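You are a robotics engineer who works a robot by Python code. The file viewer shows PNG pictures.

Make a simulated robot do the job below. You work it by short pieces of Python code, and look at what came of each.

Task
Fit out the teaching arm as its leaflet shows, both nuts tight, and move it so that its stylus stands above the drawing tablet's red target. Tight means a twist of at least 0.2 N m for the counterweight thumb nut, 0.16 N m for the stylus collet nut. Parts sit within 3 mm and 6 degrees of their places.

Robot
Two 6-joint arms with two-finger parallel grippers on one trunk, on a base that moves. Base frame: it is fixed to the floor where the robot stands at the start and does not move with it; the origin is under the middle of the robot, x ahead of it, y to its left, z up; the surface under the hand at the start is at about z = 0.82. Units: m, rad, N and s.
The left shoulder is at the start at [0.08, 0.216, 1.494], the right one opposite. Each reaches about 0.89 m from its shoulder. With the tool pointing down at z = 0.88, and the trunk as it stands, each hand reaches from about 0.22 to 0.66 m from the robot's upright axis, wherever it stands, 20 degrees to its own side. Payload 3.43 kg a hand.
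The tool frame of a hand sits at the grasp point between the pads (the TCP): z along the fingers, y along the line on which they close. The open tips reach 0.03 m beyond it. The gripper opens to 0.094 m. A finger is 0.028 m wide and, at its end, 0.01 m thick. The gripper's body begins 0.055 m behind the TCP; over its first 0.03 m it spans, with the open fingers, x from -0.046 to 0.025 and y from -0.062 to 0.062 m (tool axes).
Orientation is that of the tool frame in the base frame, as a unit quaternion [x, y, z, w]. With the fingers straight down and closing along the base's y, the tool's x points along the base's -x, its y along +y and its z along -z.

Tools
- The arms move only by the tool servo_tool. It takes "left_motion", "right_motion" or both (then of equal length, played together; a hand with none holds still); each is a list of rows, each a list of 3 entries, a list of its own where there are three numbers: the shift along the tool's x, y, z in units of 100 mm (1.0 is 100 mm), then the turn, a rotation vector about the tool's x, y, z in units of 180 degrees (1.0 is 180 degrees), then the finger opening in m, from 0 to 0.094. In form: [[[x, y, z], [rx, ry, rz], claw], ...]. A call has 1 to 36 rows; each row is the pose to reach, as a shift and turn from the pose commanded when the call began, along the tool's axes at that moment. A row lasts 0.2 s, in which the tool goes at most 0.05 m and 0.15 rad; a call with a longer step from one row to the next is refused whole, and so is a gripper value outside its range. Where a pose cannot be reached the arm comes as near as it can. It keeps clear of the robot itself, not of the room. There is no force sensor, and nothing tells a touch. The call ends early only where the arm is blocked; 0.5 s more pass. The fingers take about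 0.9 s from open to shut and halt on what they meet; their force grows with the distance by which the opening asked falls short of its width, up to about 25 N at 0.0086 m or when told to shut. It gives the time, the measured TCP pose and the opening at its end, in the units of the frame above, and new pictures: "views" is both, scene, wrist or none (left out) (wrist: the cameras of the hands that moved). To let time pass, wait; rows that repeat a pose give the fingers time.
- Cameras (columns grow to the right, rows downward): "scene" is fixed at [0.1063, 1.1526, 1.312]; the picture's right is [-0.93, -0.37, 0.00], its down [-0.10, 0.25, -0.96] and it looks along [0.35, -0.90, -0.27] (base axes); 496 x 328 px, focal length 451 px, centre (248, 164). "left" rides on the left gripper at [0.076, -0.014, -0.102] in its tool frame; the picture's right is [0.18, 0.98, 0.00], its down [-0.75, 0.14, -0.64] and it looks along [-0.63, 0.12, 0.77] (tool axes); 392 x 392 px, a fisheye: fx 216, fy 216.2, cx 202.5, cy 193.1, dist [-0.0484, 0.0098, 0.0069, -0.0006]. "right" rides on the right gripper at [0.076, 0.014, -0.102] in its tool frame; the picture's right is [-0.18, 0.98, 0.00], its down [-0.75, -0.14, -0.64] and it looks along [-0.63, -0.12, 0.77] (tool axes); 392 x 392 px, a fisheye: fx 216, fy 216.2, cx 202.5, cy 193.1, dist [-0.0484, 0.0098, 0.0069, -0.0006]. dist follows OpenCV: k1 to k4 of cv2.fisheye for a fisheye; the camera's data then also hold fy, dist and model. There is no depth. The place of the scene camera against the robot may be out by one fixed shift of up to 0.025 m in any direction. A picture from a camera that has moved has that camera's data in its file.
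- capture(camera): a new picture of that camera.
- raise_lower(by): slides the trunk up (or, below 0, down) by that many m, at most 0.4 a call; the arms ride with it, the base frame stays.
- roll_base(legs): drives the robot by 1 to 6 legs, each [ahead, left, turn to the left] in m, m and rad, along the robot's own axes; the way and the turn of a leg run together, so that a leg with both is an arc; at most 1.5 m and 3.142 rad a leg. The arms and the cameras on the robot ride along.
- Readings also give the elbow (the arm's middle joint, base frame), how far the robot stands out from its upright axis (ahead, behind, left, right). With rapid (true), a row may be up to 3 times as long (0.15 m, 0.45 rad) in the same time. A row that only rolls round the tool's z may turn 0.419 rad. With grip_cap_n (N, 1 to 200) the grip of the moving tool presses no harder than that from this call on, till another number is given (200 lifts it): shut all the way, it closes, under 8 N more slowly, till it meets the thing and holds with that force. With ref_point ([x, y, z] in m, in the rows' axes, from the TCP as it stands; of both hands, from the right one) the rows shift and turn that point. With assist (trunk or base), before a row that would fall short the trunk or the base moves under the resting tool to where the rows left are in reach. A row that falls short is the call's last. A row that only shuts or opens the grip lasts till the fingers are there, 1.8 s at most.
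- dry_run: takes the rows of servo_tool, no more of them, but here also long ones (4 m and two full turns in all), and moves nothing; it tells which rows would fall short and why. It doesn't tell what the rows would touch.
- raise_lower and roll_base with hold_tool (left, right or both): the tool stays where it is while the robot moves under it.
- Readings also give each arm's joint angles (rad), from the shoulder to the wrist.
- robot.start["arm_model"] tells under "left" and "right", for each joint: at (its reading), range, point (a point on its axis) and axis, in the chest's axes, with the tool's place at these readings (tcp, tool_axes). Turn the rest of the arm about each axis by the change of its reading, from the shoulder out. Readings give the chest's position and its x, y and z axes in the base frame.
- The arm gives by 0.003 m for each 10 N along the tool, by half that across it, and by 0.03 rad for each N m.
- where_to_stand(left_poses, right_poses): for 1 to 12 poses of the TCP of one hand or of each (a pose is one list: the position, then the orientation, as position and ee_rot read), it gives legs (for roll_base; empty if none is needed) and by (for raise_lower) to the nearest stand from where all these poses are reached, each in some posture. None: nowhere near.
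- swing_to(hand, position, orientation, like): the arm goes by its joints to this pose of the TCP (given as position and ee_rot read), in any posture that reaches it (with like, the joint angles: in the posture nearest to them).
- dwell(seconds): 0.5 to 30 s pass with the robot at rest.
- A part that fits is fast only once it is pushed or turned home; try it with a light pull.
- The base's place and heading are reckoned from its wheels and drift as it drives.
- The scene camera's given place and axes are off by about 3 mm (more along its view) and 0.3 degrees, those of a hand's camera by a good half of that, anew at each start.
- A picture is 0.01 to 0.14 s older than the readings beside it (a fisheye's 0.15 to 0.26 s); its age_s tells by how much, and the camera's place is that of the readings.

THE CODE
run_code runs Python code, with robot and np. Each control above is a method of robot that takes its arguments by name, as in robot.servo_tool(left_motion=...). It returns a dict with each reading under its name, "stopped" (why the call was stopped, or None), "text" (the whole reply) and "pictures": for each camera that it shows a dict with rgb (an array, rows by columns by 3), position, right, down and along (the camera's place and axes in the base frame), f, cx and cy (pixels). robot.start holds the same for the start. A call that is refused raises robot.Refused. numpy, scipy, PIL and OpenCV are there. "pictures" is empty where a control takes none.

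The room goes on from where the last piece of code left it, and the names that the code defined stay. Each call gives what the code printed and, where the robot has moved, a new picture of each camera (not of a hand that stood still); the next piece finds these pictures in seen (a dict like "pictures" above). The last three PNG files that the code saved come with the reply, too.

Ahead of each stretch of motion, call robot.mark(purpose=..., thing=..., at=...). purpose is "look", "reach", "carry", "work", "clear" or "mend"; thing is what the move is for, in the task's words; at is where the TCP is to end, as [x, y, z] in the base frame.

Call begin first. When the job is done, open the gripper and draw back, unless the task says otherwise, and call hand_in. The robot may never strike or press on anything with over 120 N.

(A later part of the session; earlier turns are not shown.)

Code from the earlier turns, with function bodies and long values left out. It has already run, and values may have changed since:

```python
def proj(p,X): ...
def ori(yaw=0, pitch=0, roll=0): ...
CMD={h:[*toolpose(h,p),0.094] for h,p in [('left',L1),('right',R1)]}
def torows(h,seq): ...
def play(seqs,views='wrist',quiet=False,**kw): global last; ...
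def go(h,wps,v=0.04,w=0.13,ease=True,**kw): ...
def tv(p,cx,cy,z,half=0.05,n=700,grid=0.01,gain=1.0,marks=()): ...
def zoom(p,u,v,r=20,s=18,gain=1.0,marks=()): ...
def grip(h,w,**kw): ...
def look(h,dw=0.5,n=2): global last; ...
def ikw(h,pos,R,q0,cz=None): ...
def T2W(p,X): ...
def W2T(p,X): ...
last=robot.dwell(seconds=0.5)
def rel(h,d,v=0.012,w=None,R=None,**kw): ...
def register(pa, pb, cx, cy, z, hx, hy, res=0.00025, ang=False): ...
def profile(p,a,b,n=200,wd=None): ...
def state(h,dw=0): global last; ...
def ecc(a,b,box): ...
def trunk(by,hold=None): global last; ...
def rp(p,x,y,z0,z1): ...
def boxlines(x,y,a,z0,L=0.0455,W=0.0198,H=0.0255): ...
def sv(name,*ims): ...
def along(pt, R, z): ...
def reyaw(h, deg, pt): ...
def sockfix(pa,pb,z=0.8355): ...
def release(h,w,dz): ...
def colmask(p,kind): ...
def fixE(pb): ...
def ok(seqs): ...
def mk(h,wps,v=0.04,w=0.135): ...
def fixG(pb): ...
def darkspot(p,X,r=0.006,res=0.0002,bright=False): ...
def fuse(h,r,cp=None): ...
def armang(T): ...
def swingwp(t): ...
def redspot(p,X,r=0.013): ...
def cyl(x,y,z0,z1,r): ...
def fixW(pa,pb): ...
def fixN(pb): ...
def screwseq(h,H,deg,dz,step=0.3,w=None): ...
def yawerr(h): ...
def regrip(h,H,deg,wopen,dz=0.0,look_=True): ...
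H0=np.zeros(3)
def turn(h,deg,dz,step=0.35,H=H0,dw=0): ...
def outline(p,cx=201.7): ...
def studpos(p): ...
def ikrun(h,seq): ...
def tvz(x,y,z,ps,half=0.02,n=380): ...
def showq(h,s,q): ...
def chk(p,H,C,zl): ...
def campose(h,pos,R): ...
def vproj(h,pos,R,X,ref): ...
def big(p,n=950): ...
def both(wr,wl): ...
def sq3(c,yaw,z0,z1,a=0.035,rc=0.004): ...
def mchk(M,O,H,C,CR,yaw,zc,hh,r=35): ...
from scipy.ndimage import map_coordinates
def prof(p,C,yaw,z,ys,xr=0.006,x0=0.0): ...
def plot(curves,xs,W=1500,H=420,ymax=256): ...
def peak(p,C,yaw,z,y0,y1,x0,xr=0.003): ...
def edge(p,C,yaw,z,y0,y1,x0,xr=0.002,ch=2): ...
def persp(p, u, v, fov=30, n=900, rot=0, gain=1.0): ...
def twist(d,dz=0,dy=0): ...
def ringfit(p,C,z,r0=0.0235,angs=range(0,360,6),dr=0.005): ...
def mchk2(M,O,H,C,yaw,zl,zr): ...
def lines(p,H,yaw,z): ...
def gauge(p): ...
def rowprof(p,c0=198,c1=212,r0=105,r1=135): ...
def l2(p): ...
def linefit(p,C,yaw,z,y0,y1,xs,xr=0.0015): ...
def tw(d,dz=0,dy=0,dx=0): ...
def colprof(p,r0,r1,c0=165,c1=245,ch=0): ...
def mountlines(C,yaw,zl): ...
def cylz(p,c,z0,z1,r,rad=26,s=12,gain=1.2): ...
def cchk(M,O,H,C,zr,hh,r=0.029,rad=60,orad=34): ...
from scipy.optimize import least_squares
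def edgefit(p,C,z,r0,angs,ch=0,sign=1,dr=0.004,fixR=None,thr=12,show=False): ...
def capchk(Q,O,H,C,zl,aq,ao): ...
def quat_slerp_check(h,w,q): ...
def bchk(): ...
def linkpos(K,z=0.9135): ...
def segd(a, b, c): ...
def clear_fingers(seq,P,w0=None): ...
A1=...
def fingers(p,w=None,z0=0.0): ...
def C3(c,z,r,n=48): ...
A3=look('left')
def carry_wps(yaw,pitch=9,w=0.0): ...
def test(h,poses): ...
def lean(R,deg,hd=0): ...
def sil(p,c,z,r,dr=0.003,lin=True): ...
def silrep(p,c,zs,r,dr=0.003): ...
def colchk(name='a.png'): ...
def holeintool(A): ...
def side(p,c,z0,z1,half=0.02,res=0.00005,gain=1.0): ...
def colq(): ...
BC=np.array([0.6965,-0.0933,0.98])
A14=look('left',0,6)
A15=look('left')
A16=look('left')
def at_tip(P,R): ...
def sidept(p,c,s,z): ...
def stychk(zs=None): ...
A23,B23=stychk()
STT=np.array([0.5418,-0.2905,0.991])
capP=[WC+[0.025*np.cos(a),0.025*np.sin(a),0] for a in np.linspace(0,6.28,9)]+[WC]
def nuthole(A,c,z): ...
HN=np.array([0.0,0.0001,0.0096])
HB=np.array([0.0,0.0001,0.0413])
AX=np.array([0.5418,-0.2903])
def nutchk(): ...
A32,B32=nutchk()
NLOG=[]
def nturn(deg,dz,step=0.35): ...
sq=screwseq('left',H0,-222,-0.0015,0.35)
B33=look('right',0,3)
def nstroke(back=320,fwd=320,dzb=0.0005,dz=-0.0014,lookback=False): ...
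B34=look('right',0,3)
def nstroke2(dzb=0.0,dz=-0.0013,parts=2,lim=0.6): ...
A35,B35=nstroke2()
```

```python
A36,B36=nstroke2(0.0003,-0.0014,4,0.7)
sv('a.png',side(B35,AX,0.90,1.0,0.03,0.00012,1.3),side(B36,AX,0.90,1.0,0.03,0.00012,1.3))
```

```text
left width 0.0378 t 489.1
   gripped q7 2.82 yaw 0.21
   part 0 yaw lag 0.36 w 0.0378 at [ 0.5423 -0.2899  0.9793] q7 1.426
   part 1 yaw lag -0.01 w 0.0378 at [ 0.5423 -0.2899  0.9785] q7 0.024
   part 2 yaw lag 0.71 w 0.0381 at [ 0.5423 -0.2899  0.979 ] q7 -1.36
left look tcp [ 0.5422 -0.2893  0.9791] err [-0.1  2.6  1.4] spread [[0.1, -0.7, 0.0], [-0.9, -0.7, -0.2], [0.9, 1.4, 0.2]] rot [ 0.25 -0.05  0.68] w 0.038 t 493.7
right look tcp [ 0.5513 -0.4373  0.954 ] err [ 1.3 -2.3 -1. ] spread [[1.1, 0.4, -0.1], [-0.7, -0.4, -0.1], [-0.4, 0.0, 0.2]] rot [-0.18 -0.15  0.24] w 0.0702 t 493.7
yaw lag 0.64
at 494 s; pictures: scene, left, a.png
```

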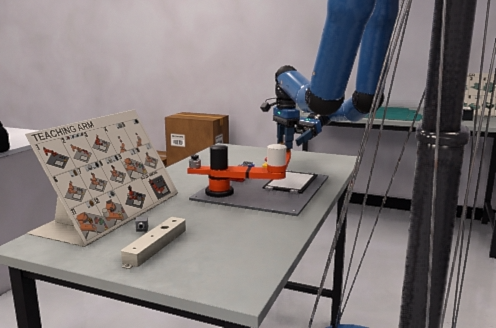

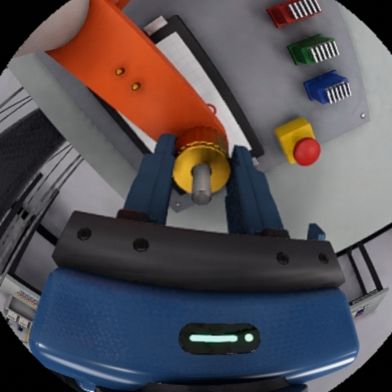

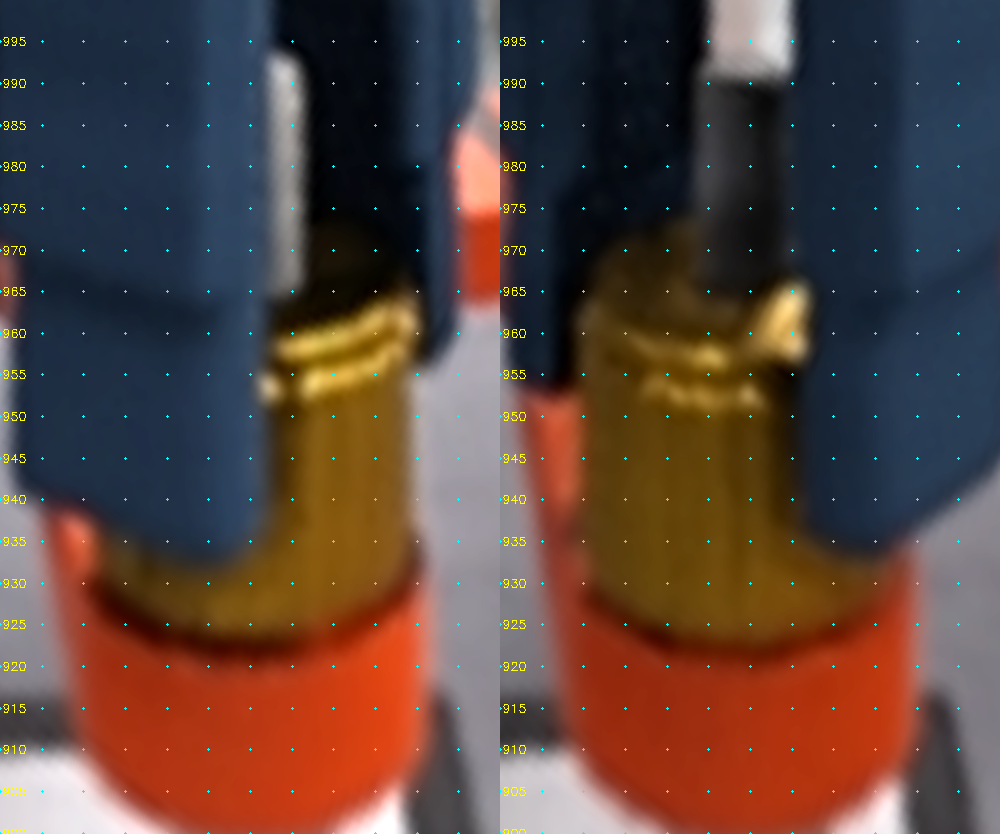

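```python
Bs=[look('right',0,8)]; As=[look('left',0,6)]
def qlag():
    r=ikw('left',CMD['left'][0],CMD['left'][1],last['left_joint angles']); return np.degrees(np.array(last['left_joint angles'])-r[0]).round(2)
print(qlag())
for i in range(2):
    play({'left':screwseq('left',H0,-15,0,0.2)},views=None,quiet=True)
    print('yaw lag',round(yawerr('left'),2),'w',last['left_width'],qlag())
    As.append(look('left',0,6)); Bs.append(look('right',0,8))
sv('a.png',*[side(B,(0.5418,-0.2903),0.915,0.975,0.025,0.00009,1.7) for B in Bs])
sv('b.png',*[zoom(A,202,160,40,7.5,1.3) for A in As])
```

```text
right look tcp [ 0.5513 -0.4373  0.954 ] err [ 1.3 -2.3 -1. ] spread [[1.1, 0.4, -0.1], [-0.7, -0.4, -0.1], [-0.4, 0.0, 0.2]] rot [-0.18 -0.15  0.24] w 0.0702 t 493.7
left look tcp [ 0.5422 -0.2893  0.9791] err [-0.1  2.6  1.4] spread [[0.1, -0.7, 0.0], [-0.9, -0.7, -0.2], [0.9, 1.4, 0.2]] rot [ 0.25 -0.05  0.68] w 0.038 t 493.7
[ 0.11 -0.11  0.    0.63 -0.11 -0.63  0.52]
yaw lag 1.11 w 0.0377 [ 0.17 -0.29  0.    0.69  0.06 -0.46  0.97]
left look tcp [ 0.5419 -0.2894  0.9789] err [-0.4  2.5  1.2] spread [[0.1, -0.3, 0.1], [-0.7, -0.3, -0.4], [0.7, 0.6, 0.2]] rot [-0.02  0.07  1.09] w 0.0377 t 494.5
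right look tcp [ 0.5511 -0.4371  0.9542] err [ 1.1 -2.1 -0.8] spread [[1.0, 0.5, -0.2], [-0.5, -0.6, 0.1], [-0.4, 0.0, 0.1]] rot [-0.18 -0.16  0.25] w 0.0702 t 494.5
yaw lag 0.35 w 0.0377 [-0.06 -0.23  0.    0.74 -0.23 -0.46  0.34]
left look tcp [ 0.5407 -0.2899  0.9793] err [-1.6  2.   1.6] spread [[-1.1, 0.2, -0.3], [-0.3, -0.7, -0.1], [1.4, 0.5, 0.4]] rot [ 0.04 -0.22  0.34] w 0.0377 t 495.3
right look tcp [ 0.5511 -0.4373  0.9542] err [ 1.1 -2.3 -0.8] spread [[1.0, 0.4, -0.2], [-0.5, -0.4, 0.1], [-0.5, 0.0, 0.1]] rot [-0.18 -0.16  0.24] w 0.0702 t 495.3
at 495 s; pictures: scene, left, a.png, b.png
```

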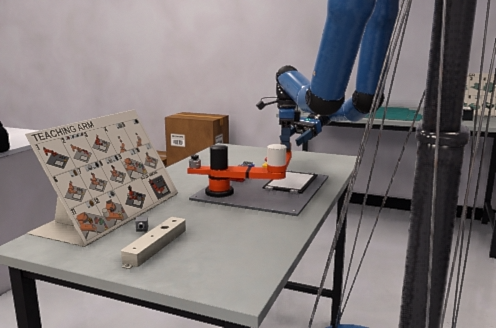

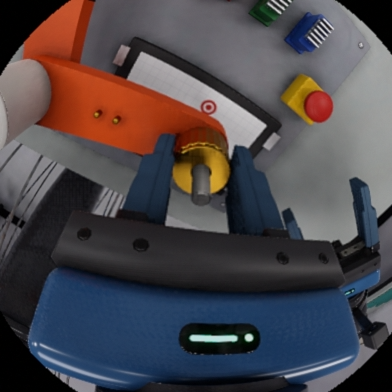

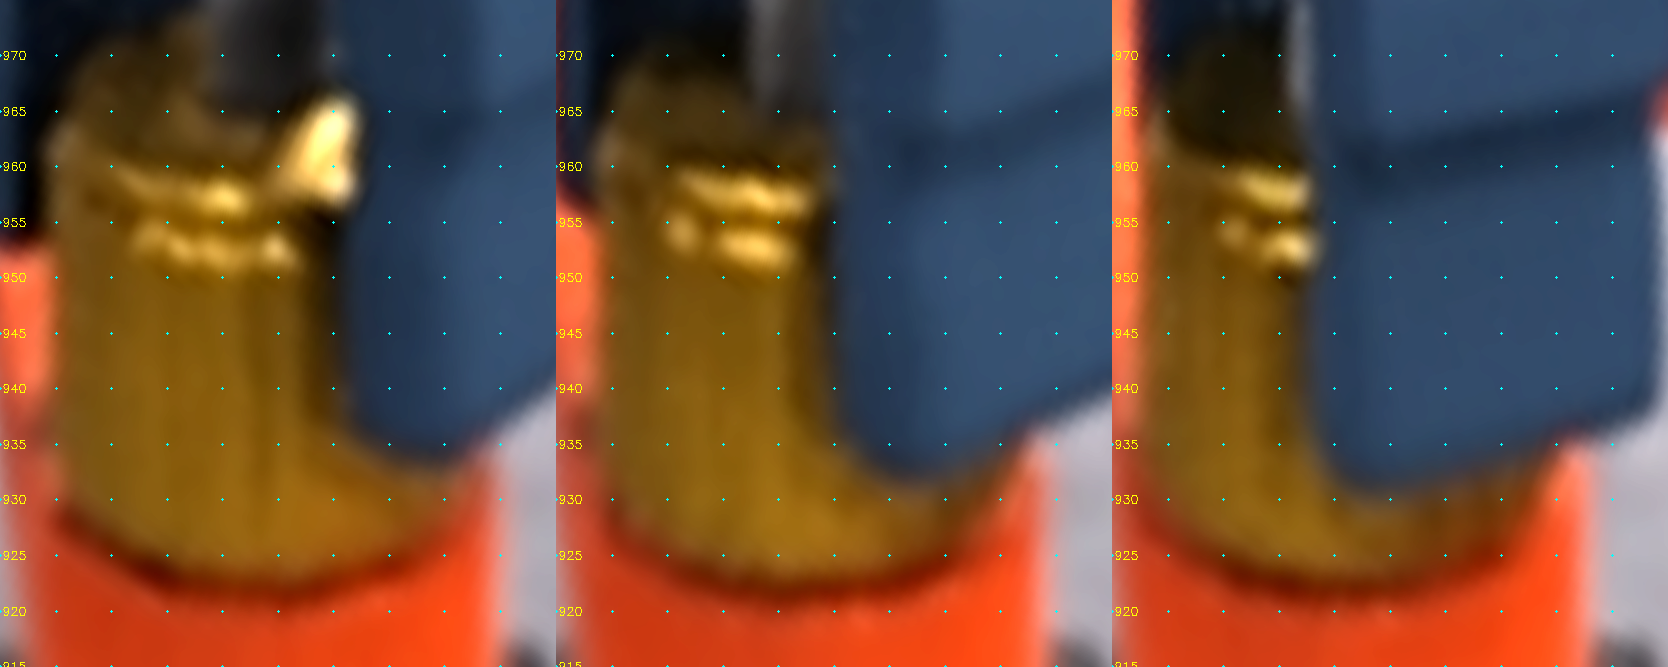

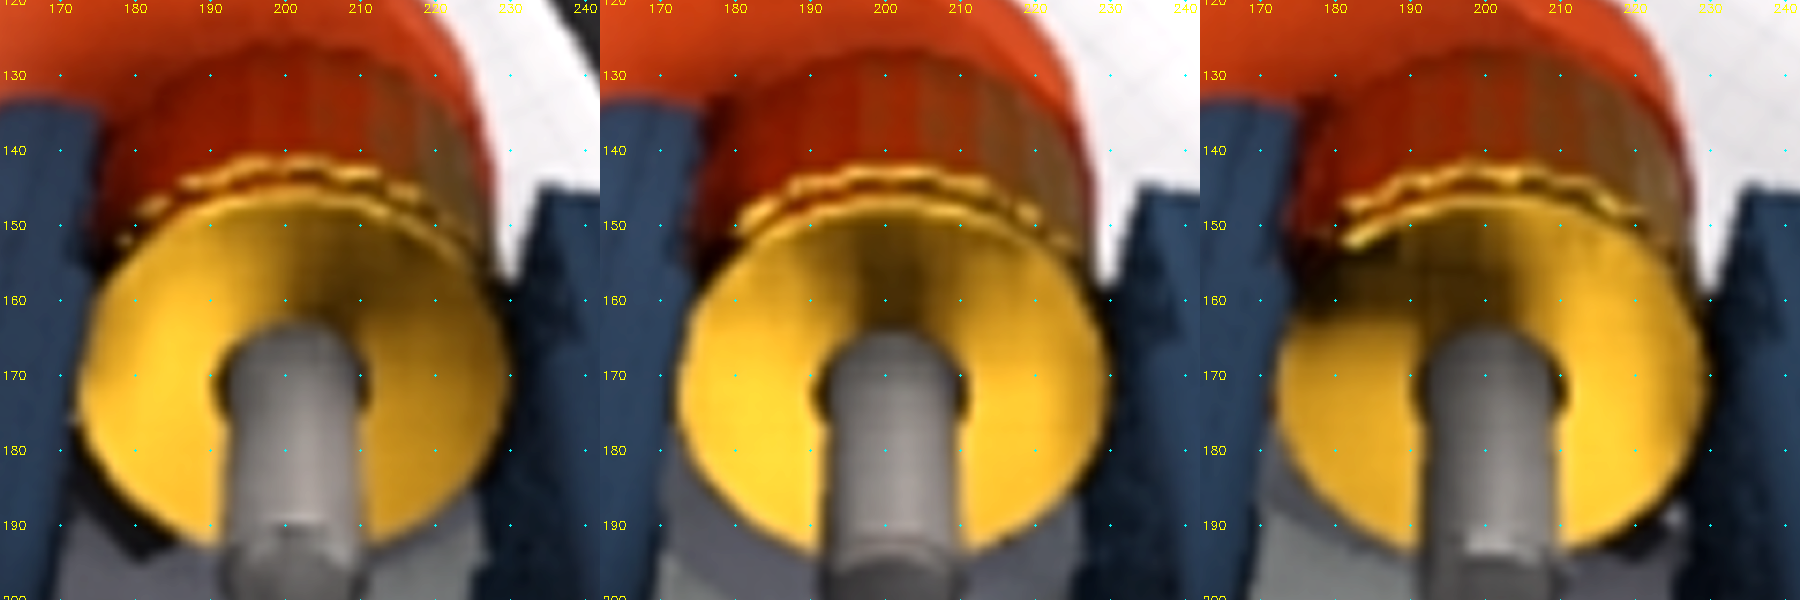

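```python
for i in range(2):
    play({'left':screwseq('left',H0,-7,0,0.2)},views=None,quiet=True)
    y=yawerr('left'); print('yaw lag',round(y,2),'w',last['left_width'],qlag())
    if y>0.7: break
As.append(look('left',0,6)); Bs.append(look('right',0,8))
sv('b.png',*[zoom(A,202,160,40,7.5,1.3) for A in As[-3:]])
```

```text
yaw lag 1.1 w 0.0373 [-0.06 -0.23  0.    0.63 -0.17 -0.63  1.15]
left look tcp [ 0.5408 -0.2895  0.9785] err [-1.5  2.4  0.9] spread [[-0.8, -0.1, 0.5], [-1.2, -0.7, -0.5], [2.0, 0.8, 0.0]] rot [ 0.22 -0.04  1.15] w 0.0373 t 496.0
right look tcp [ 0.5512 -0.4374  0.9539] err [ 1.2 -2.4 -1.1] spread [[1.1, 0.4, -0.1], [-0.7, -0.3, -0.1], [-0.4, -0.1, 0.2]] rot [-0.16 -0.16  0.28] w 0.0702 t 496.0
at 496 s; pictures: scene, left, b.png
```

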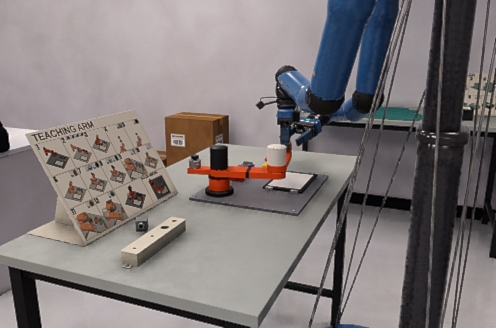

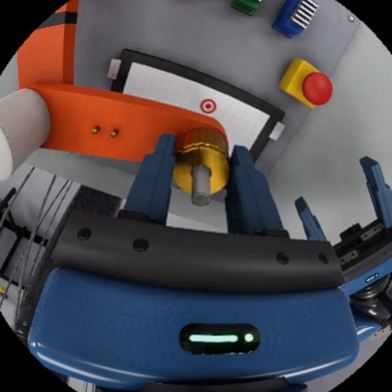

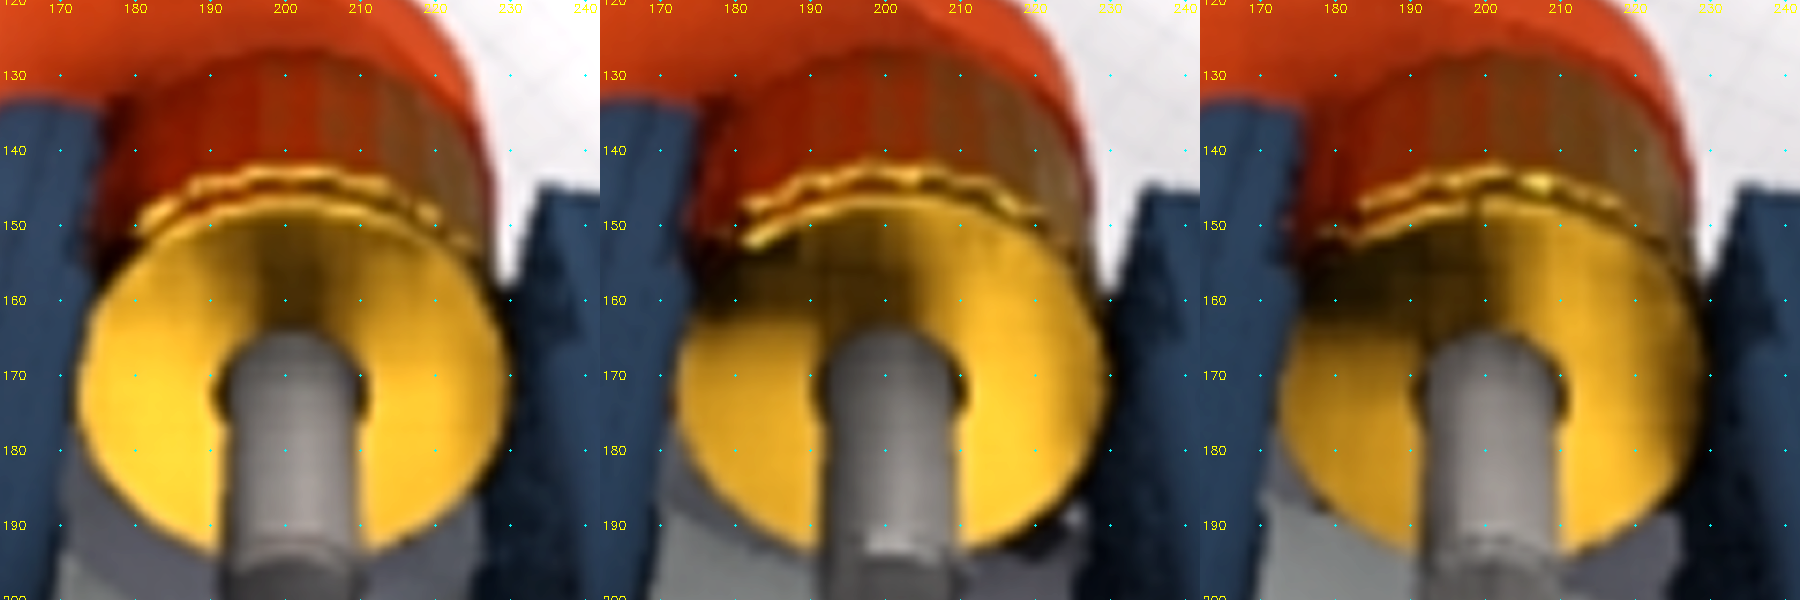

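```python
def quadfit(p,z,c,yaw,a,b=None,dr=0.003,sides=(0,1,2,3),thr=3):
    # fit a rectangle (a along yaw, b across) at height z to the strongest colour edges
    b=b or a; g=p['rgb'].astype(float); obs=[]
    for k in sides:
        an=np.radians(yaw+90*k); n=np.array([np.cos(an),np.sin(an)]); t=np.array([-n[1],n[0]]); h,l=(a/2,b/2) if k%2==0 else (b/2,a/2)
        for s in np.linspace(-0.75*l,0.75*l,11):
            rs=np.arange(h-dr,h+dr,0.0001); X=np.c_[np.array(c[:2])+rs[:,None]*n+s*t,np.full(len(rs),z)]; uv=proj(p,X)
            col=np.stack([map_coordinates(g[...,j],[uv[:,1],uv[:,0]],order=3) for j in range(3)],1); gr=np.linalg.norm(np.gradient(col,axis=0),axis=1)*10; i=np.argmax(gr)
            if 2<i<len(rs)-3 and gr[i]>thr: obs.append((k,X[i,:2]))
    def f(x):
        return [ (P-x[:2])@np.array([np.cos(x[2]+np.pi/2*k),np.sin(x[2]+np.pi/2*k)])-(x[3] if k%2==0 else x[4])/2 for k,P in obs]+[1e-3*(x[3]-a),1e-3*(x[4]-b)]
    r=least_squares(f,np.r_[c[:2],np.radians(yaw),a,b],loss='soft_l1',f_scale=0.0002,x_scale=[1e-3,1e-3,0.03,1e-3,1e-3])
    return r.x[:2].round(4),round(np.degrees(r.x[2]),1),(r.x[3:]*1e3).round(1),len(obs),round(float(np.median(np.abs(r.fun)))*1e3,2)
ims=[]
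for nm,p in (('A1',A1),('A3',A3),('A16',A16),('A15',A15)):
    print(nm,p['position'].round(3),quadfit(p,0.849,(0.775,0.221),116,0.029))
    ims.append(tv(p,0.775,0.221,0.849,0.035,480,0.01,1.3,[(0.775,0.221,0.029,0.029,116)]))
sv('a.png',*ims)
sv('b.png',tv(A15,0.80,0.18,0.821,0.2,800,0.05,1.3),tv(A1,0.80,0.22,0.821,0.12,800,0.02,1.3))
for cz in (None,1.46):
  for z in (0.862,0.90):
    r=ikw('left',(0.775,0.221,z),ori(-64,0),[0.2,0.4,0,1.0,0,-1.3,-1.3],cz); print(cz,z,np.round(r[0],2),round(r[1],4))
  for z in (0.976,1.0,1.02):
    r=ikw('left',(0.533,-0.217,z),ori(97,0),[-0.9,0.3,0,1.5,0,-1.8,2.6],cz); print(cz,z,np.round(r[0],2),round(r[1],4),np.hypot(*r[2][:2]).round(3))
```

```text
A1 [0.669 0.351 1.033] (array([0.7748, 0.222 ]), np.float64(117.8), array([30.3, 30.5]), 43, 0.2)
A3 [0.672 0.346 0.998] (array([0.7759, 0.2213]), np.float64(118.5), array([30.3, 30.7]), 41, 0.21)
A16 [0.563 0.238 1.027] (array([0.7752, 0.222 ]), np.float64(118.1), array([30.8, 30.4]), 41, 0.21)
A15 [0.539 0.247 1.06 ] (array([0.7746, 0.2221]), np.float64(117.0), array([30.8, 31.2]), 33, 0.13)
None 0.862 [ 0.23  0.58  0.    0.68 -0.   -1.26 -1.34] 0.0
None 0.9 [ 0.23  0.51  0.    0.92 -0.   -1.43 -1.34] 0.0
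None 0.976 [-0.88  0.18  0.    1.65  0.   -1.83  2.58] 0.0 0.199
None 1.0 [-0.88  0.19  0.    1.71  0.   -1.91  2.58] 0.0 0.199
None 1.02 [-0.88  0.21  0.    1.76  0.   -1.97  2.58] 0.0 0.198
1.46 0.862 [ 0.23  0.53  0.    0.84 -0.   -1.37 -1.34] 0.0
1.46 0.9 [ 0.23  0.49  0.    1.03 -0.   -1.52 -1.34] 0.0
1.46 0.976 [-0.88  0.19  0.    1.71  0.   -1.9   2.58] 0.0 0.199
1.46 1.0 [-0.88  0.21  0.    1.77  0.   -1.98  2.58] 0.0 0.199
1.46 1.02 [-0.88  0.22  0.    1.82  0.   -2.01  2.58] 0.0058 0.199
at 496 s; pictures: a.png, b.png
```

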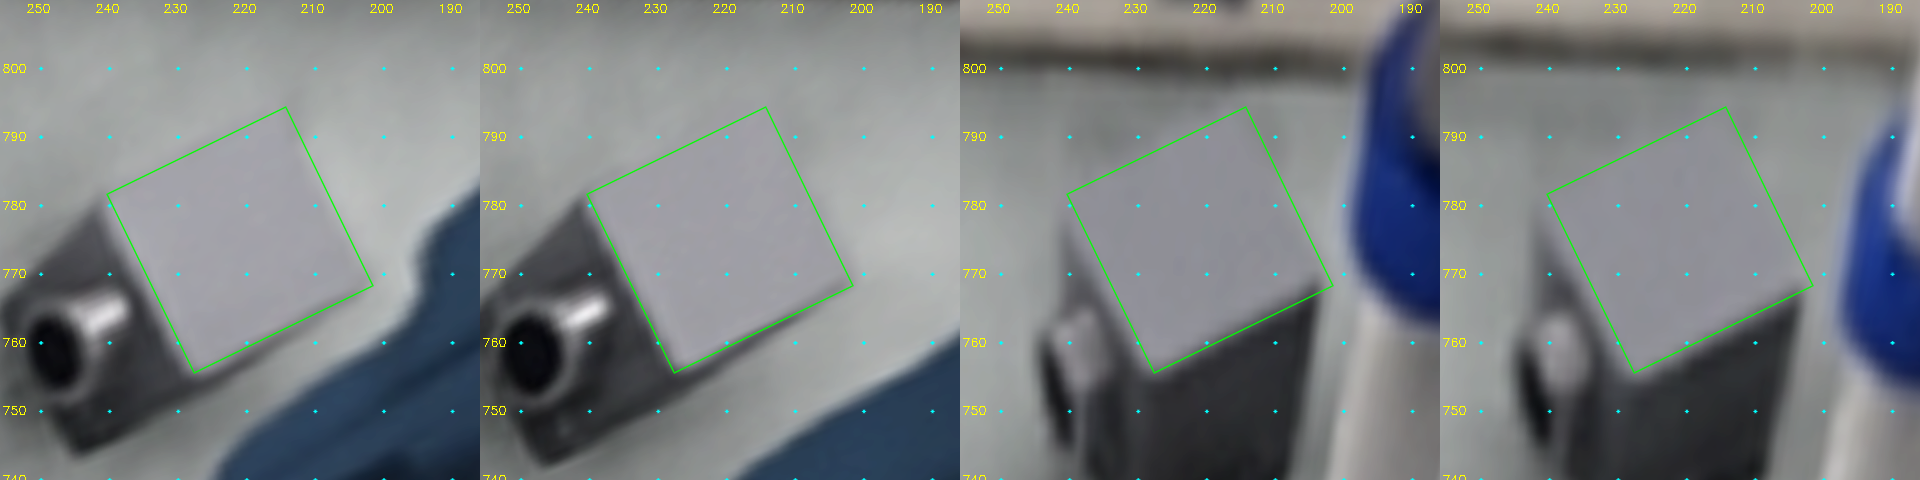

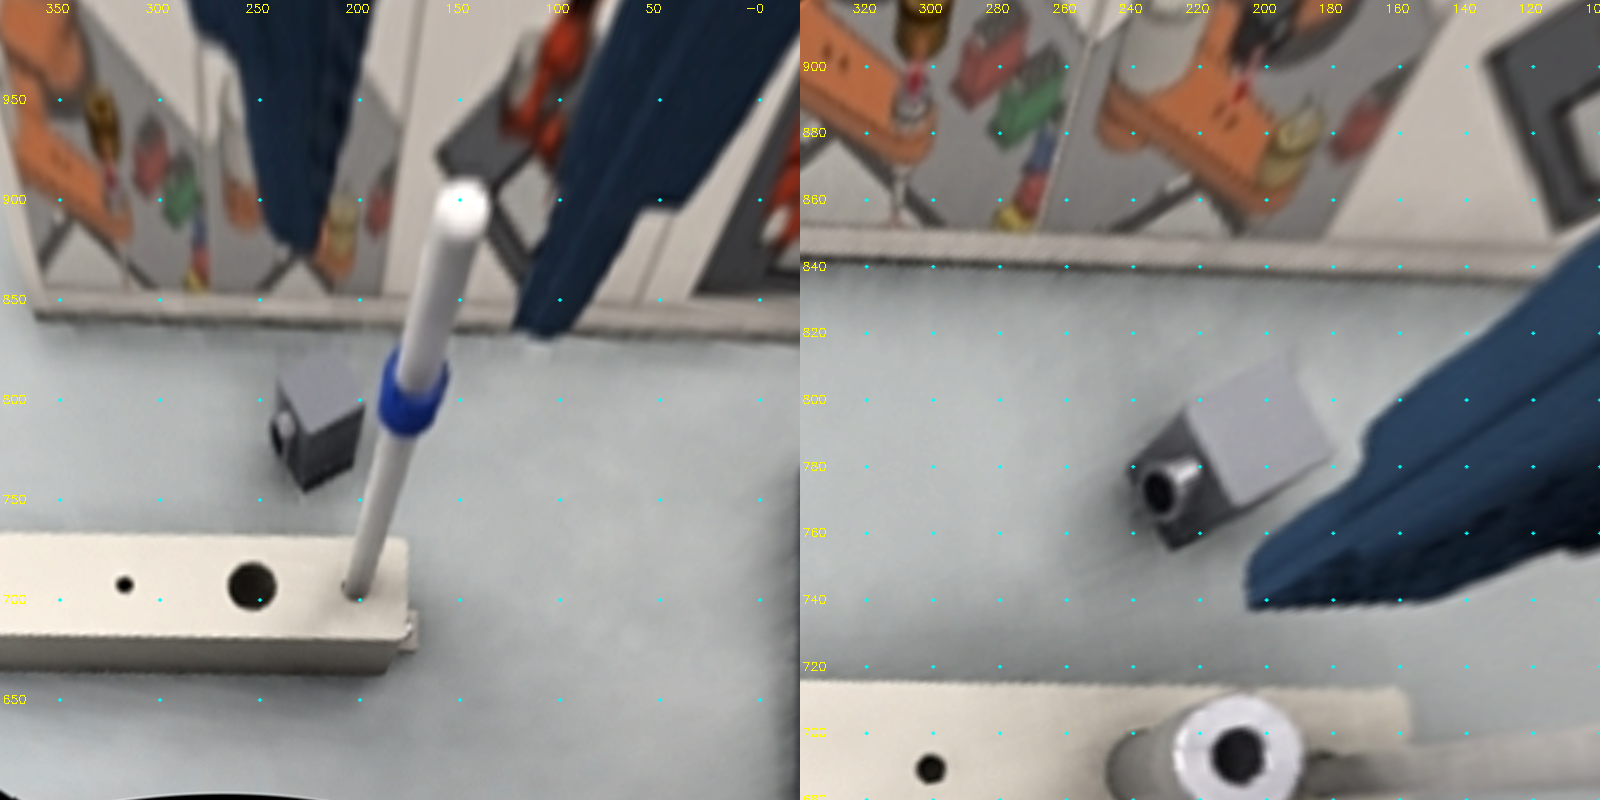

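```python
robot.mark(purpose='clear',thing='brass collet nut',at=[0.545,-0.29,1.025])
grip('left',0.054)
A37=look('left',0,6)
CU=np.array([0.775,0.222,0.849]); RK=ori(-62,0)
p,R0_,_=CMD['left']; yaw0=np.degrees(np.arctan2(-R0_[1,0],-R0_[0,0])); print(yaw0)
hov=np.array([0.775,0.222,0.90])-np.array([-0.003,0.003,0.0])
wps=[(p+[0.003,0,0.04],R0_,0.054,0.025),((0.59,-0.25,1.035),lean(ori(yaw0+15,0),6,-40),0.054),((0.625,-0.08,1.036),lean(ori(-125,0),16,-25),0.052),((0.70,0.10,0.985),lean(ori(-85,0),9,0),0.05),(hov+[-0.012,-0.012,0.025],lean(ori(-65,0),1,0),0.05),(hov,RK,0.05,0.02)]
s=mk('left',wps)
bcP=[BC+[0.025*np.cos(a),0.025*np.sin(a),0] for a in np.linspace(0,6.28,9)]
print(len(s),clear_fingers(s,STT).round(3),np.min([clear_fingers(s,P) for P in capP+bcP],0).round(3))
if ok({'left':s}) and np.min([clear_fingers(s,P) for P in capP+bcP])>0.015 and clear_fingers(s,STT).min()>0.015:
    robot.mark(purpose='reach',thing='camera cube',at=[0.775,0.222,0.9])
    play({'left':s},views=None)
    A38=look('left',0.5,4); B38=look('right',0,8)
    print(quadfit(A38,0.849,CU,118,0.0304))
    sv('a.png',tv(A38,0.775,0.222,0.849,0.035,700,0.01,1.4,[(0.775,0.222,0.0304,0.0304,118)]),side(B38,AX,0.825,1.0,0.04,0.00025,1.2))
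```

```text
left width 0.0544 t 496.7
left look tcp [ 0.5414 -0.29    0.9786] err [-0.9  1.9  0.9] spread [[-0.7, -0.3, -0.1], [-0.4, -0.5, 0.2], [1.2, 0.8, -0.1]] rot [ 0.06 -0.19  0.36] w 0.0544 t 496.7
-170.99948405209508
20 [0.025 0.026 0.022 0.037 0.064 0.096 0.132 0.172 0.206 0.238 0.268 0.295
 0.321 0.348 0.378 0.41  0.443 0.469 0.481 0.484] [0.091 0.094 0.087 0.077 0.059 0.04  0.034 0.045 0.034 0.026 0.036 0.073
 0.111 0.13  0.148 0.165 0.189 0.21  0.22  0.223]
left t 501.1 cmd [0.778 0.219 0.9  ] err cam mm [-3.1  3.2  1.2] err read [-3.1  3.2  1.2] rot deg [-0.08 -0.35  0.25] w 0.0501 q [0.227, 0.511, 0.0, 0.927, 0.003, -1.433, -1.3] chest z 1.483
left look tcp [0.7752 0.2217 0.9016] err [-2.8  2.7  1.6] spread [[-0.4, 0.1, -0.2], [-0.0, -1.4, -0.2], [0.4, 1.3, 0.4]] rot [-0.04 -0.31  0.17] w 0.0501 t 501.6
right look tcp [ 0.5513 -0.4373  0.954 ] err [ 1.3 -2.3 -1. ] spread [[1.1, 0.5, -0.1], [-0.7, -0.4, -0.1], [-0.4, -0.0, 0.2]] rot [-0.18 -0.15  0.24] w 0.0702 t 501.6
(array([0.7743, 0.2222]), np.float64(119.2), array([30.6, 30.6]), 42, 0.2)
at 502 s; pictures: scene, left, a.png
```

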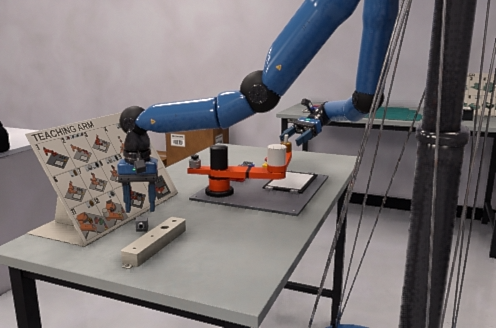

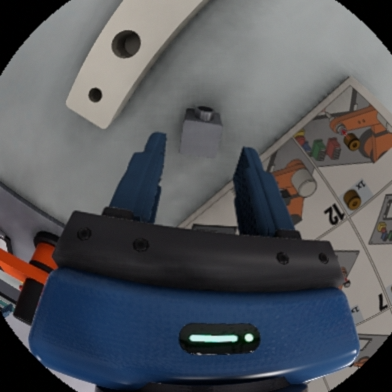

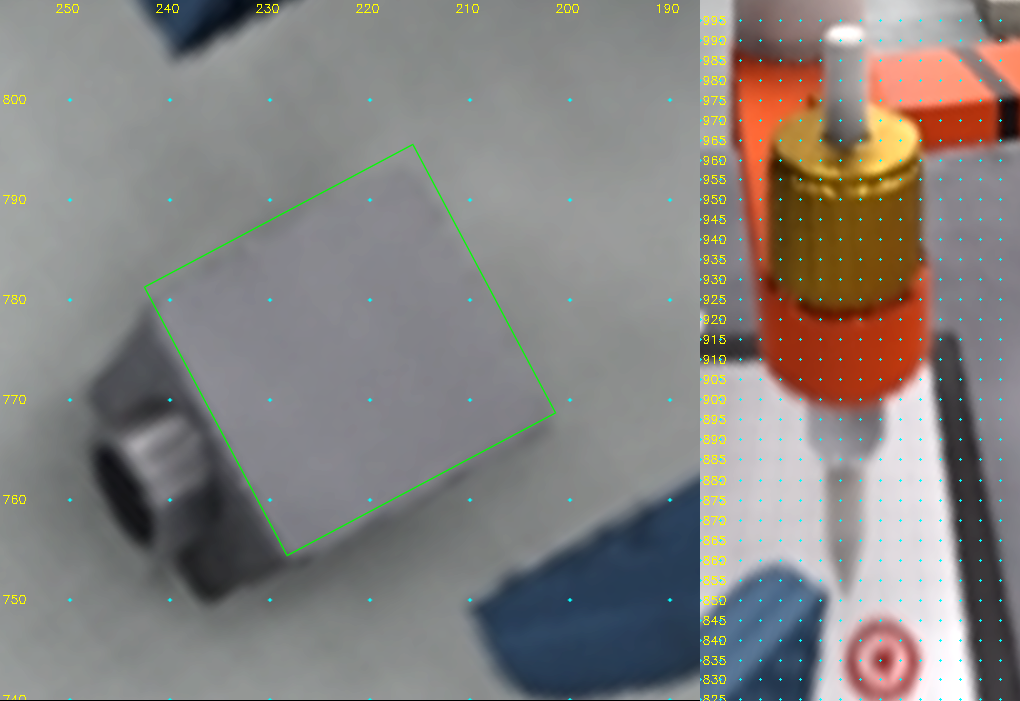

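```python
RK=ori(-61.6,0); tgt=np.array([0.7745,0.2219,0.861]); err=np.array([-0.0022,0.0026,0.0008])
robot.mark(purpose='reach',thing='camera cube',at=tgt.round(4).tolist())
go('left',[(tgt-err,RK,0.044,0.016)],views=None,quiet=True)
A39=look('left',0.5,4)
def cubefit(A,c,z,yaw,**k):
    r=quadfit(A,z,c,yaw,0.0304,**k); print('cube',r,'in tool',(W2T(A,np.r_[r[0],z])*1e3).round(2)); return r
r=cubefit(A39,CU,0.849,118.5)
print('nut after opening',edgefit(A37,(0.5412,-0.29),0.9675,0.0183,list(range(-70,0,5))+list(range(20,90,5)),0,0,0.003))
sv('a.png',tv(A39,0.775,0.222,0.849,0.035,700,0.01,1.4,[(r[0][0],r[0][1],0.0304,0.0304,r[1])]),tv(A37,0.5412,-0.29,0.9675,0.035,700,0.01,1.0,[(0.5412,-0.29,0.0183)]))
```

```text
left look tcp [0.7738 0.2231 0.8613] err [-2.9  3.8  1.1] spread [[0.2, -0.3, -0.0], [-0.6, -0.6, -0.1], [0.5, 0.9, 0.1]] rot [-0.03 -0.26  0.29] w 0.0441 t 503.5
cube (array([0.7753, 0.2215]), np.float64(118.6), array([30.8, 30. ]), 41, 0.23) in tool [-2.08  0.48 12.31]
nut after opening (array([ 0.5404, -0.2894]), np.float64(0.0176), 28, 0.2)
at 503 s; pictures: scene, left, a.png
```

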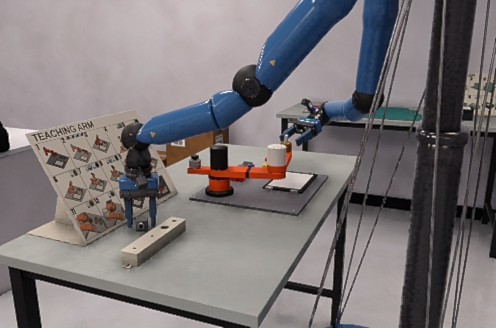

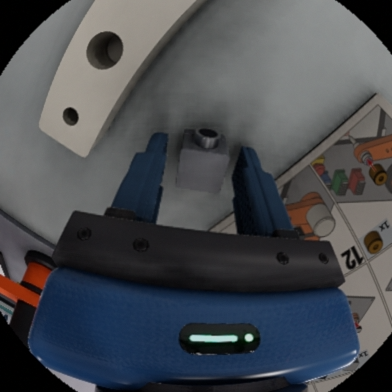

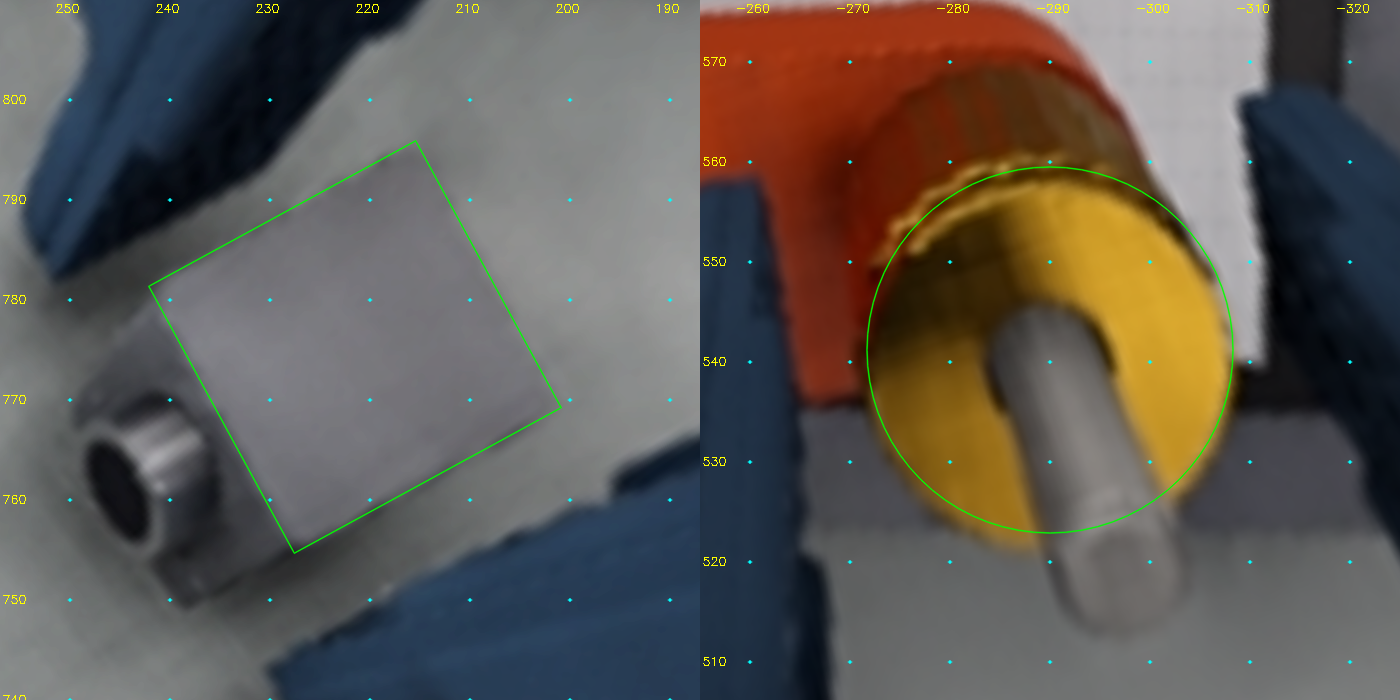

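```python
p=CMD['left'][0]+[0.0009,-0.0014,-0.0003]
play({'left':[(p,RK,0.039),(p,RK,0.035)]},views=None,quiet=True)
grip('left',0.0)
A40=look('left',0.5,6)
r=cubefit(A40,CU,0.849,118.5,dr=0.002)
def boxlines(c,yaw,z0,z1,a=0.0304,b=None):
    b=b or a; an=np.radians(yaw); u=np.array([np.cos(an),np.sin(an)]); v=np.array([-u[1],u[0]]); cs=[np.array(c[:2])+i*a/2*u+j*b/2*v for i,j in [(1,1),(1,-1),(-1,-1),(-1,1),(1,1)]]
    return [np.array([np.r_[q,z] for q in cs]) for z in (z0,z1)]
u,v=proj(A40,CU)
sv('a.png',zoom(A40,u,v-12,45,10,1.8,boxlines(r[0],r[1],0.821,0.849)),zoom(A39,u,v-12,45,10,1.8,boxlines((0.7753,0.2215),118.6,0.821,0.849)))
```

```text
left width 0.0291 t 505.0
left look tcp [0.7748 0.2218 0.8613] err [-2.8  3.9  1.4] spread [[-0.9, -0.0, -0.1], [0.4, -0.5, 0.3], [0.5, 0.5, -0.1]] rot [-0.04 -0.22  0.27] w 0.0291 t 505.5
cube (array([0.7757, 0.2217]), np.float64(118.6), array([30.7, 30. ]), 37, 0.19) in tool [-0.52  0.73 12.35]
at 506 s; pictures: scene, left, a.png
```

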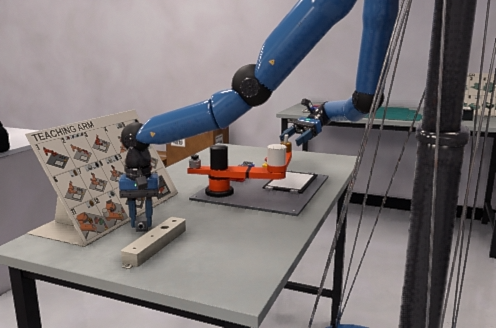

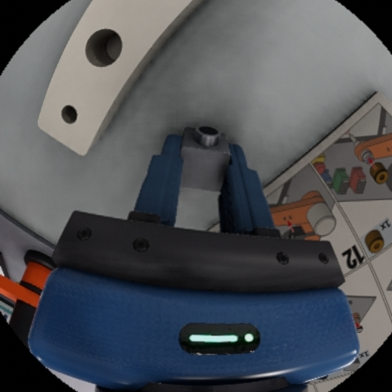

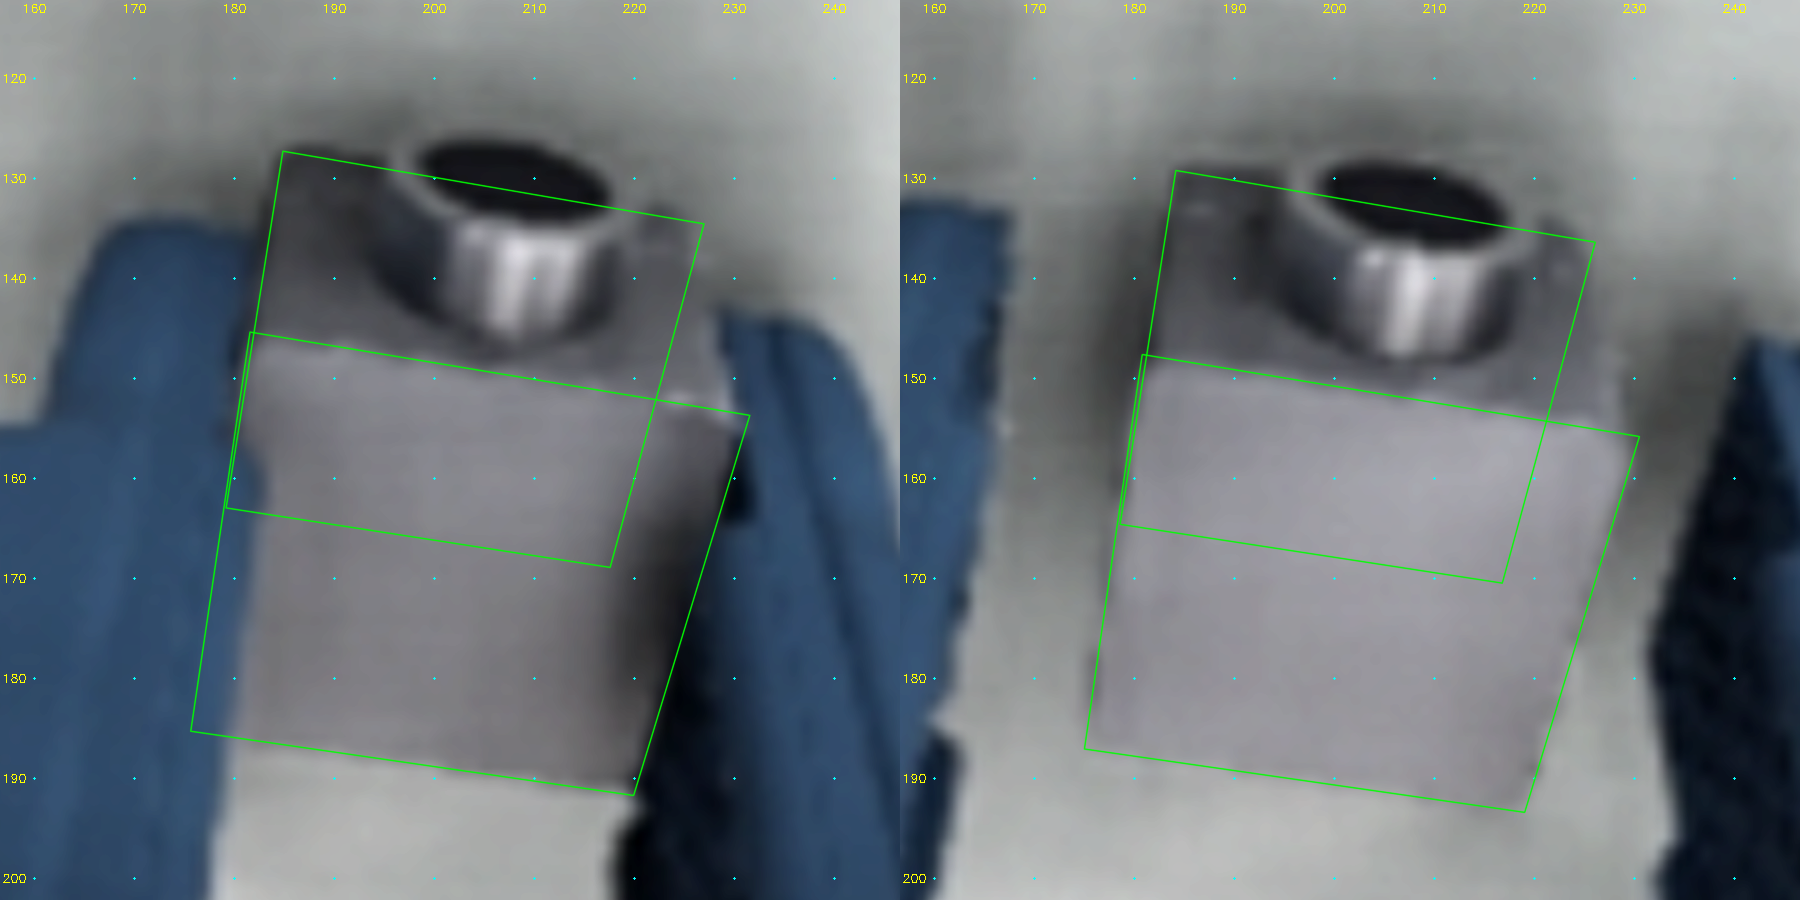

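```python
HK=np.array([-0.0002,0.0004,0.0123]); HKB=np.array([-0.0002,0.0004,0.0403])
PC=np.array([0.533,-0.216])
ims=[tv(p,PC[0],PC[1],0.935,0.025,480,0.005,1.2) for p in (A14,A23,A32,A37)]
sv('a.png',*ims)
sv('b.png',*[side(p,PC,0.92,0.96,0.02,0.0001,1.2) for p in (A14,A23,A32,A37)])
for p in (A14,A23,A32,A37): print(p['position'].round(3))
```

```text
[ 0.612 -0.23   1.063]
[ 0.477 -0.188  1.055]
[ 0.469 -0.314  1.083]
[ 0.612 -0.265  1.08 ]
at 506 s; pictures: a.png, b.png
```

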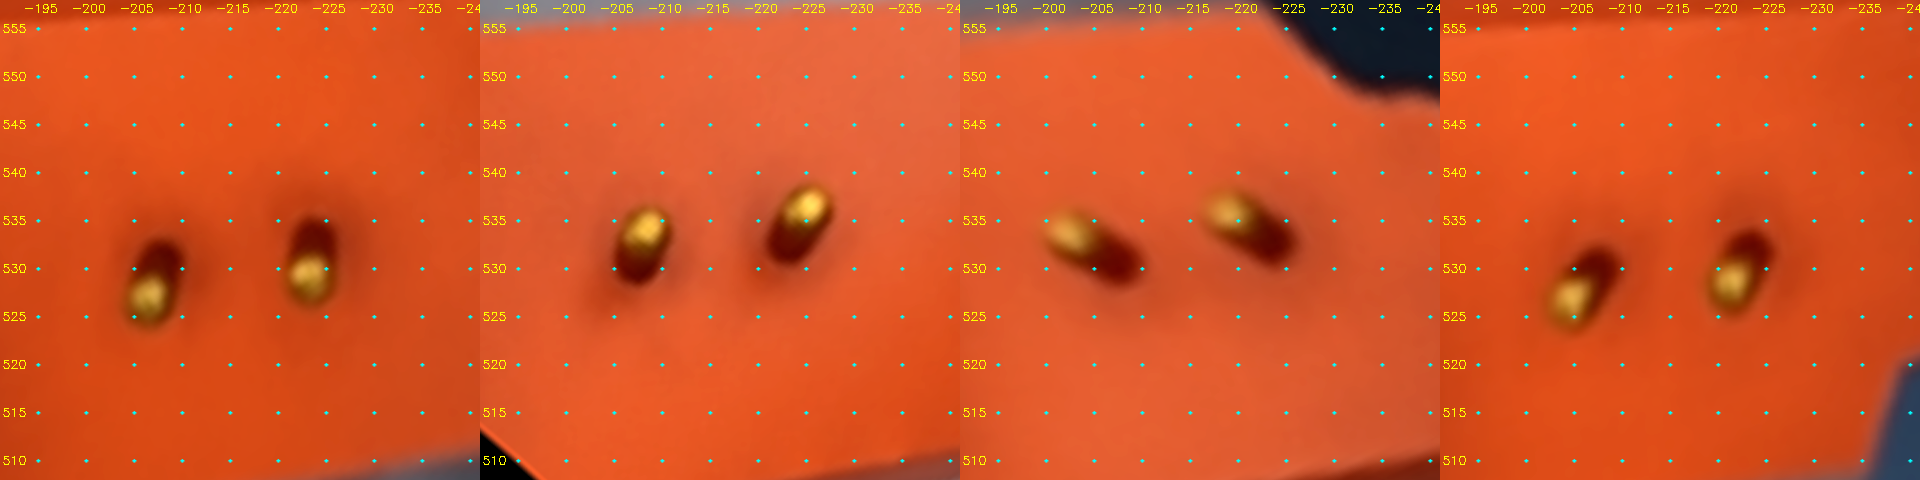

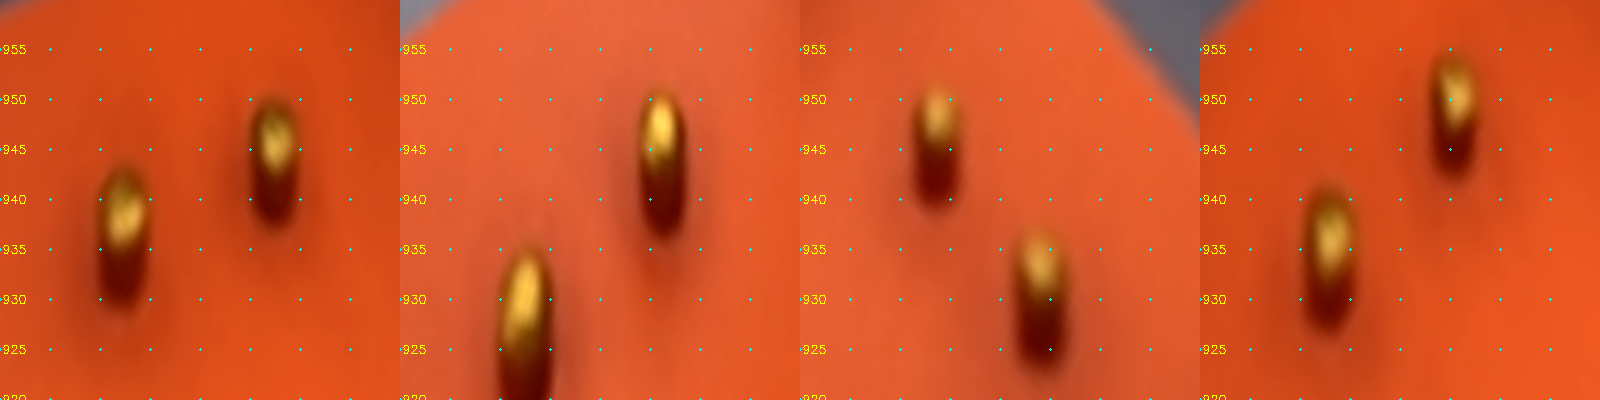

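```python
p=CMD['left'][0].copy(); PP=np.array([0.574,-0.203,1.0])
wps=[(p+[-0.004,0,0.03],RK,0.0,0.025),((0.70,0.11,0.95),lean(ori(-12,0),4,0),0.0),((0.622,-0.05,0.995),lean(ori(45,0),8,-25),0.0),((0.606,-0.14,1.003),lean(ori(76,0),5,-35),0.0),(PP,ori(96.5,0),0.0,0.025)]
s=mk('left',wps); print(len(s))
for p_,R,w in s: print((p_+R@HKB).round(3),end=' ')
cl=np.min([clear_fingers([(a,b,0.03) for a,b,c in s],P) for P in capP+bcP+[STT]],0); print(cl.round(3))
def ok2(h,s):
    n=len(s)//2
    t1=robot.dry_run(**{h+'_motion':torows(h,s)})['text']; 
    if 'every row' not in t1: print(t1)
    return 'every row' in t1
if ok2('left',s) and cl.min()>0.02:
    robot.mark(purpose='carry',thing='camera cube',at=[0.531,-0.2155,0.9753])
    play({'left':s},views=None)
    A41=look('left',0.5,6); B41=look('right',0,6)
    t=T2W(A41,HK); print(t); cubefit(A41,t,t[2],96.5,dr=0.002)
    sv('a.png',tv(A41,0.531,-0.2155,0.935,0.025,800,0.005,1.2),tv(A41,0.535,-0.24,0.935,0.08,800,0.02,1.2))
```

```text
24
[0.777 0.218 0.828] [0.772 0.214 0.846] [0.763 0.202 0.859] [0.753 0.185 0.868] [0.742 0.169 0.877] [0.731 0.153 0.886] [0.72  0.136 0.895] [0.71  0.12  0.904] [0.699 0.101 0.912] [0.689 0.08  0.918] [0.679 0.059 0.924] [0.669 0.037 0.93 ] [0.659 0.016 0.936] [ 0.649 -0.005  0.942] [ 0.639 -0.027  0.948] [ 0.63  -0.048  0.953] [ 0.623 -0.069  0.957] [ 0.619 -0.091  0.958] [ 0.614 -0.113  0.96 ] [ 0.609 -0.134  0.962] [ 0.6   -0.156  0.962] [ 0.589 -0.177  0.961] [ 0.578 -0.195  0.96 ] [ 0.574 -0.203  0.96 ] [0.223 0.217 0.201 0.182 0.165 0.149 0.135 0.122 0.109 0.094 0.081 0.071
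 0.066 0.05  0.037 0.028 0.026 0.022 0.032 0.03  0.027 0.023 0.034 0.041]
left t 510.8 cmd [ 0.574 -0.203  1.   ] err cam mm [ 1.4  4.  -0.2] err read [ 1.4  4.  -0.2] rot deg [0.   0.   0.15] w 0.0291 q [-0.78, 0.234, 0.0, 1.66, 0.0, -1.894, 2.471] chest z 1.483
left look tcp [ 0.5744 -0.199   0.9996] err [ 0.4  4.  -0.4] spread [[1.0, -0.0, 0.2], [-0.7, -0.0, -0.1], [-0.3, 0.1, -0.1]] rot [-0.08 -0.03  0.14] w 0.0291 t 511.3
right look tcp [ 0.5513 -0.4374  0.9539] err [ 1.3 -2.4 -1.1] spread [[1.0, 0.4, -0.1], [-0.7, -0.3, -0.0], [-0.3, -0.1, 0.1]] rot [-0.16 -0.16  0.28] w 0.0702 t 511.3
[ 0.57393993 -0.19884546  0.98728634]
cube (array([ 0.5736, -0.1987]), np.float64(97.3), array([30.4, 29.3]), 41, 0.2) in tool [-0.38  0.72 12.3 ]
at 511 s; pictures: scene, left, a.png
```

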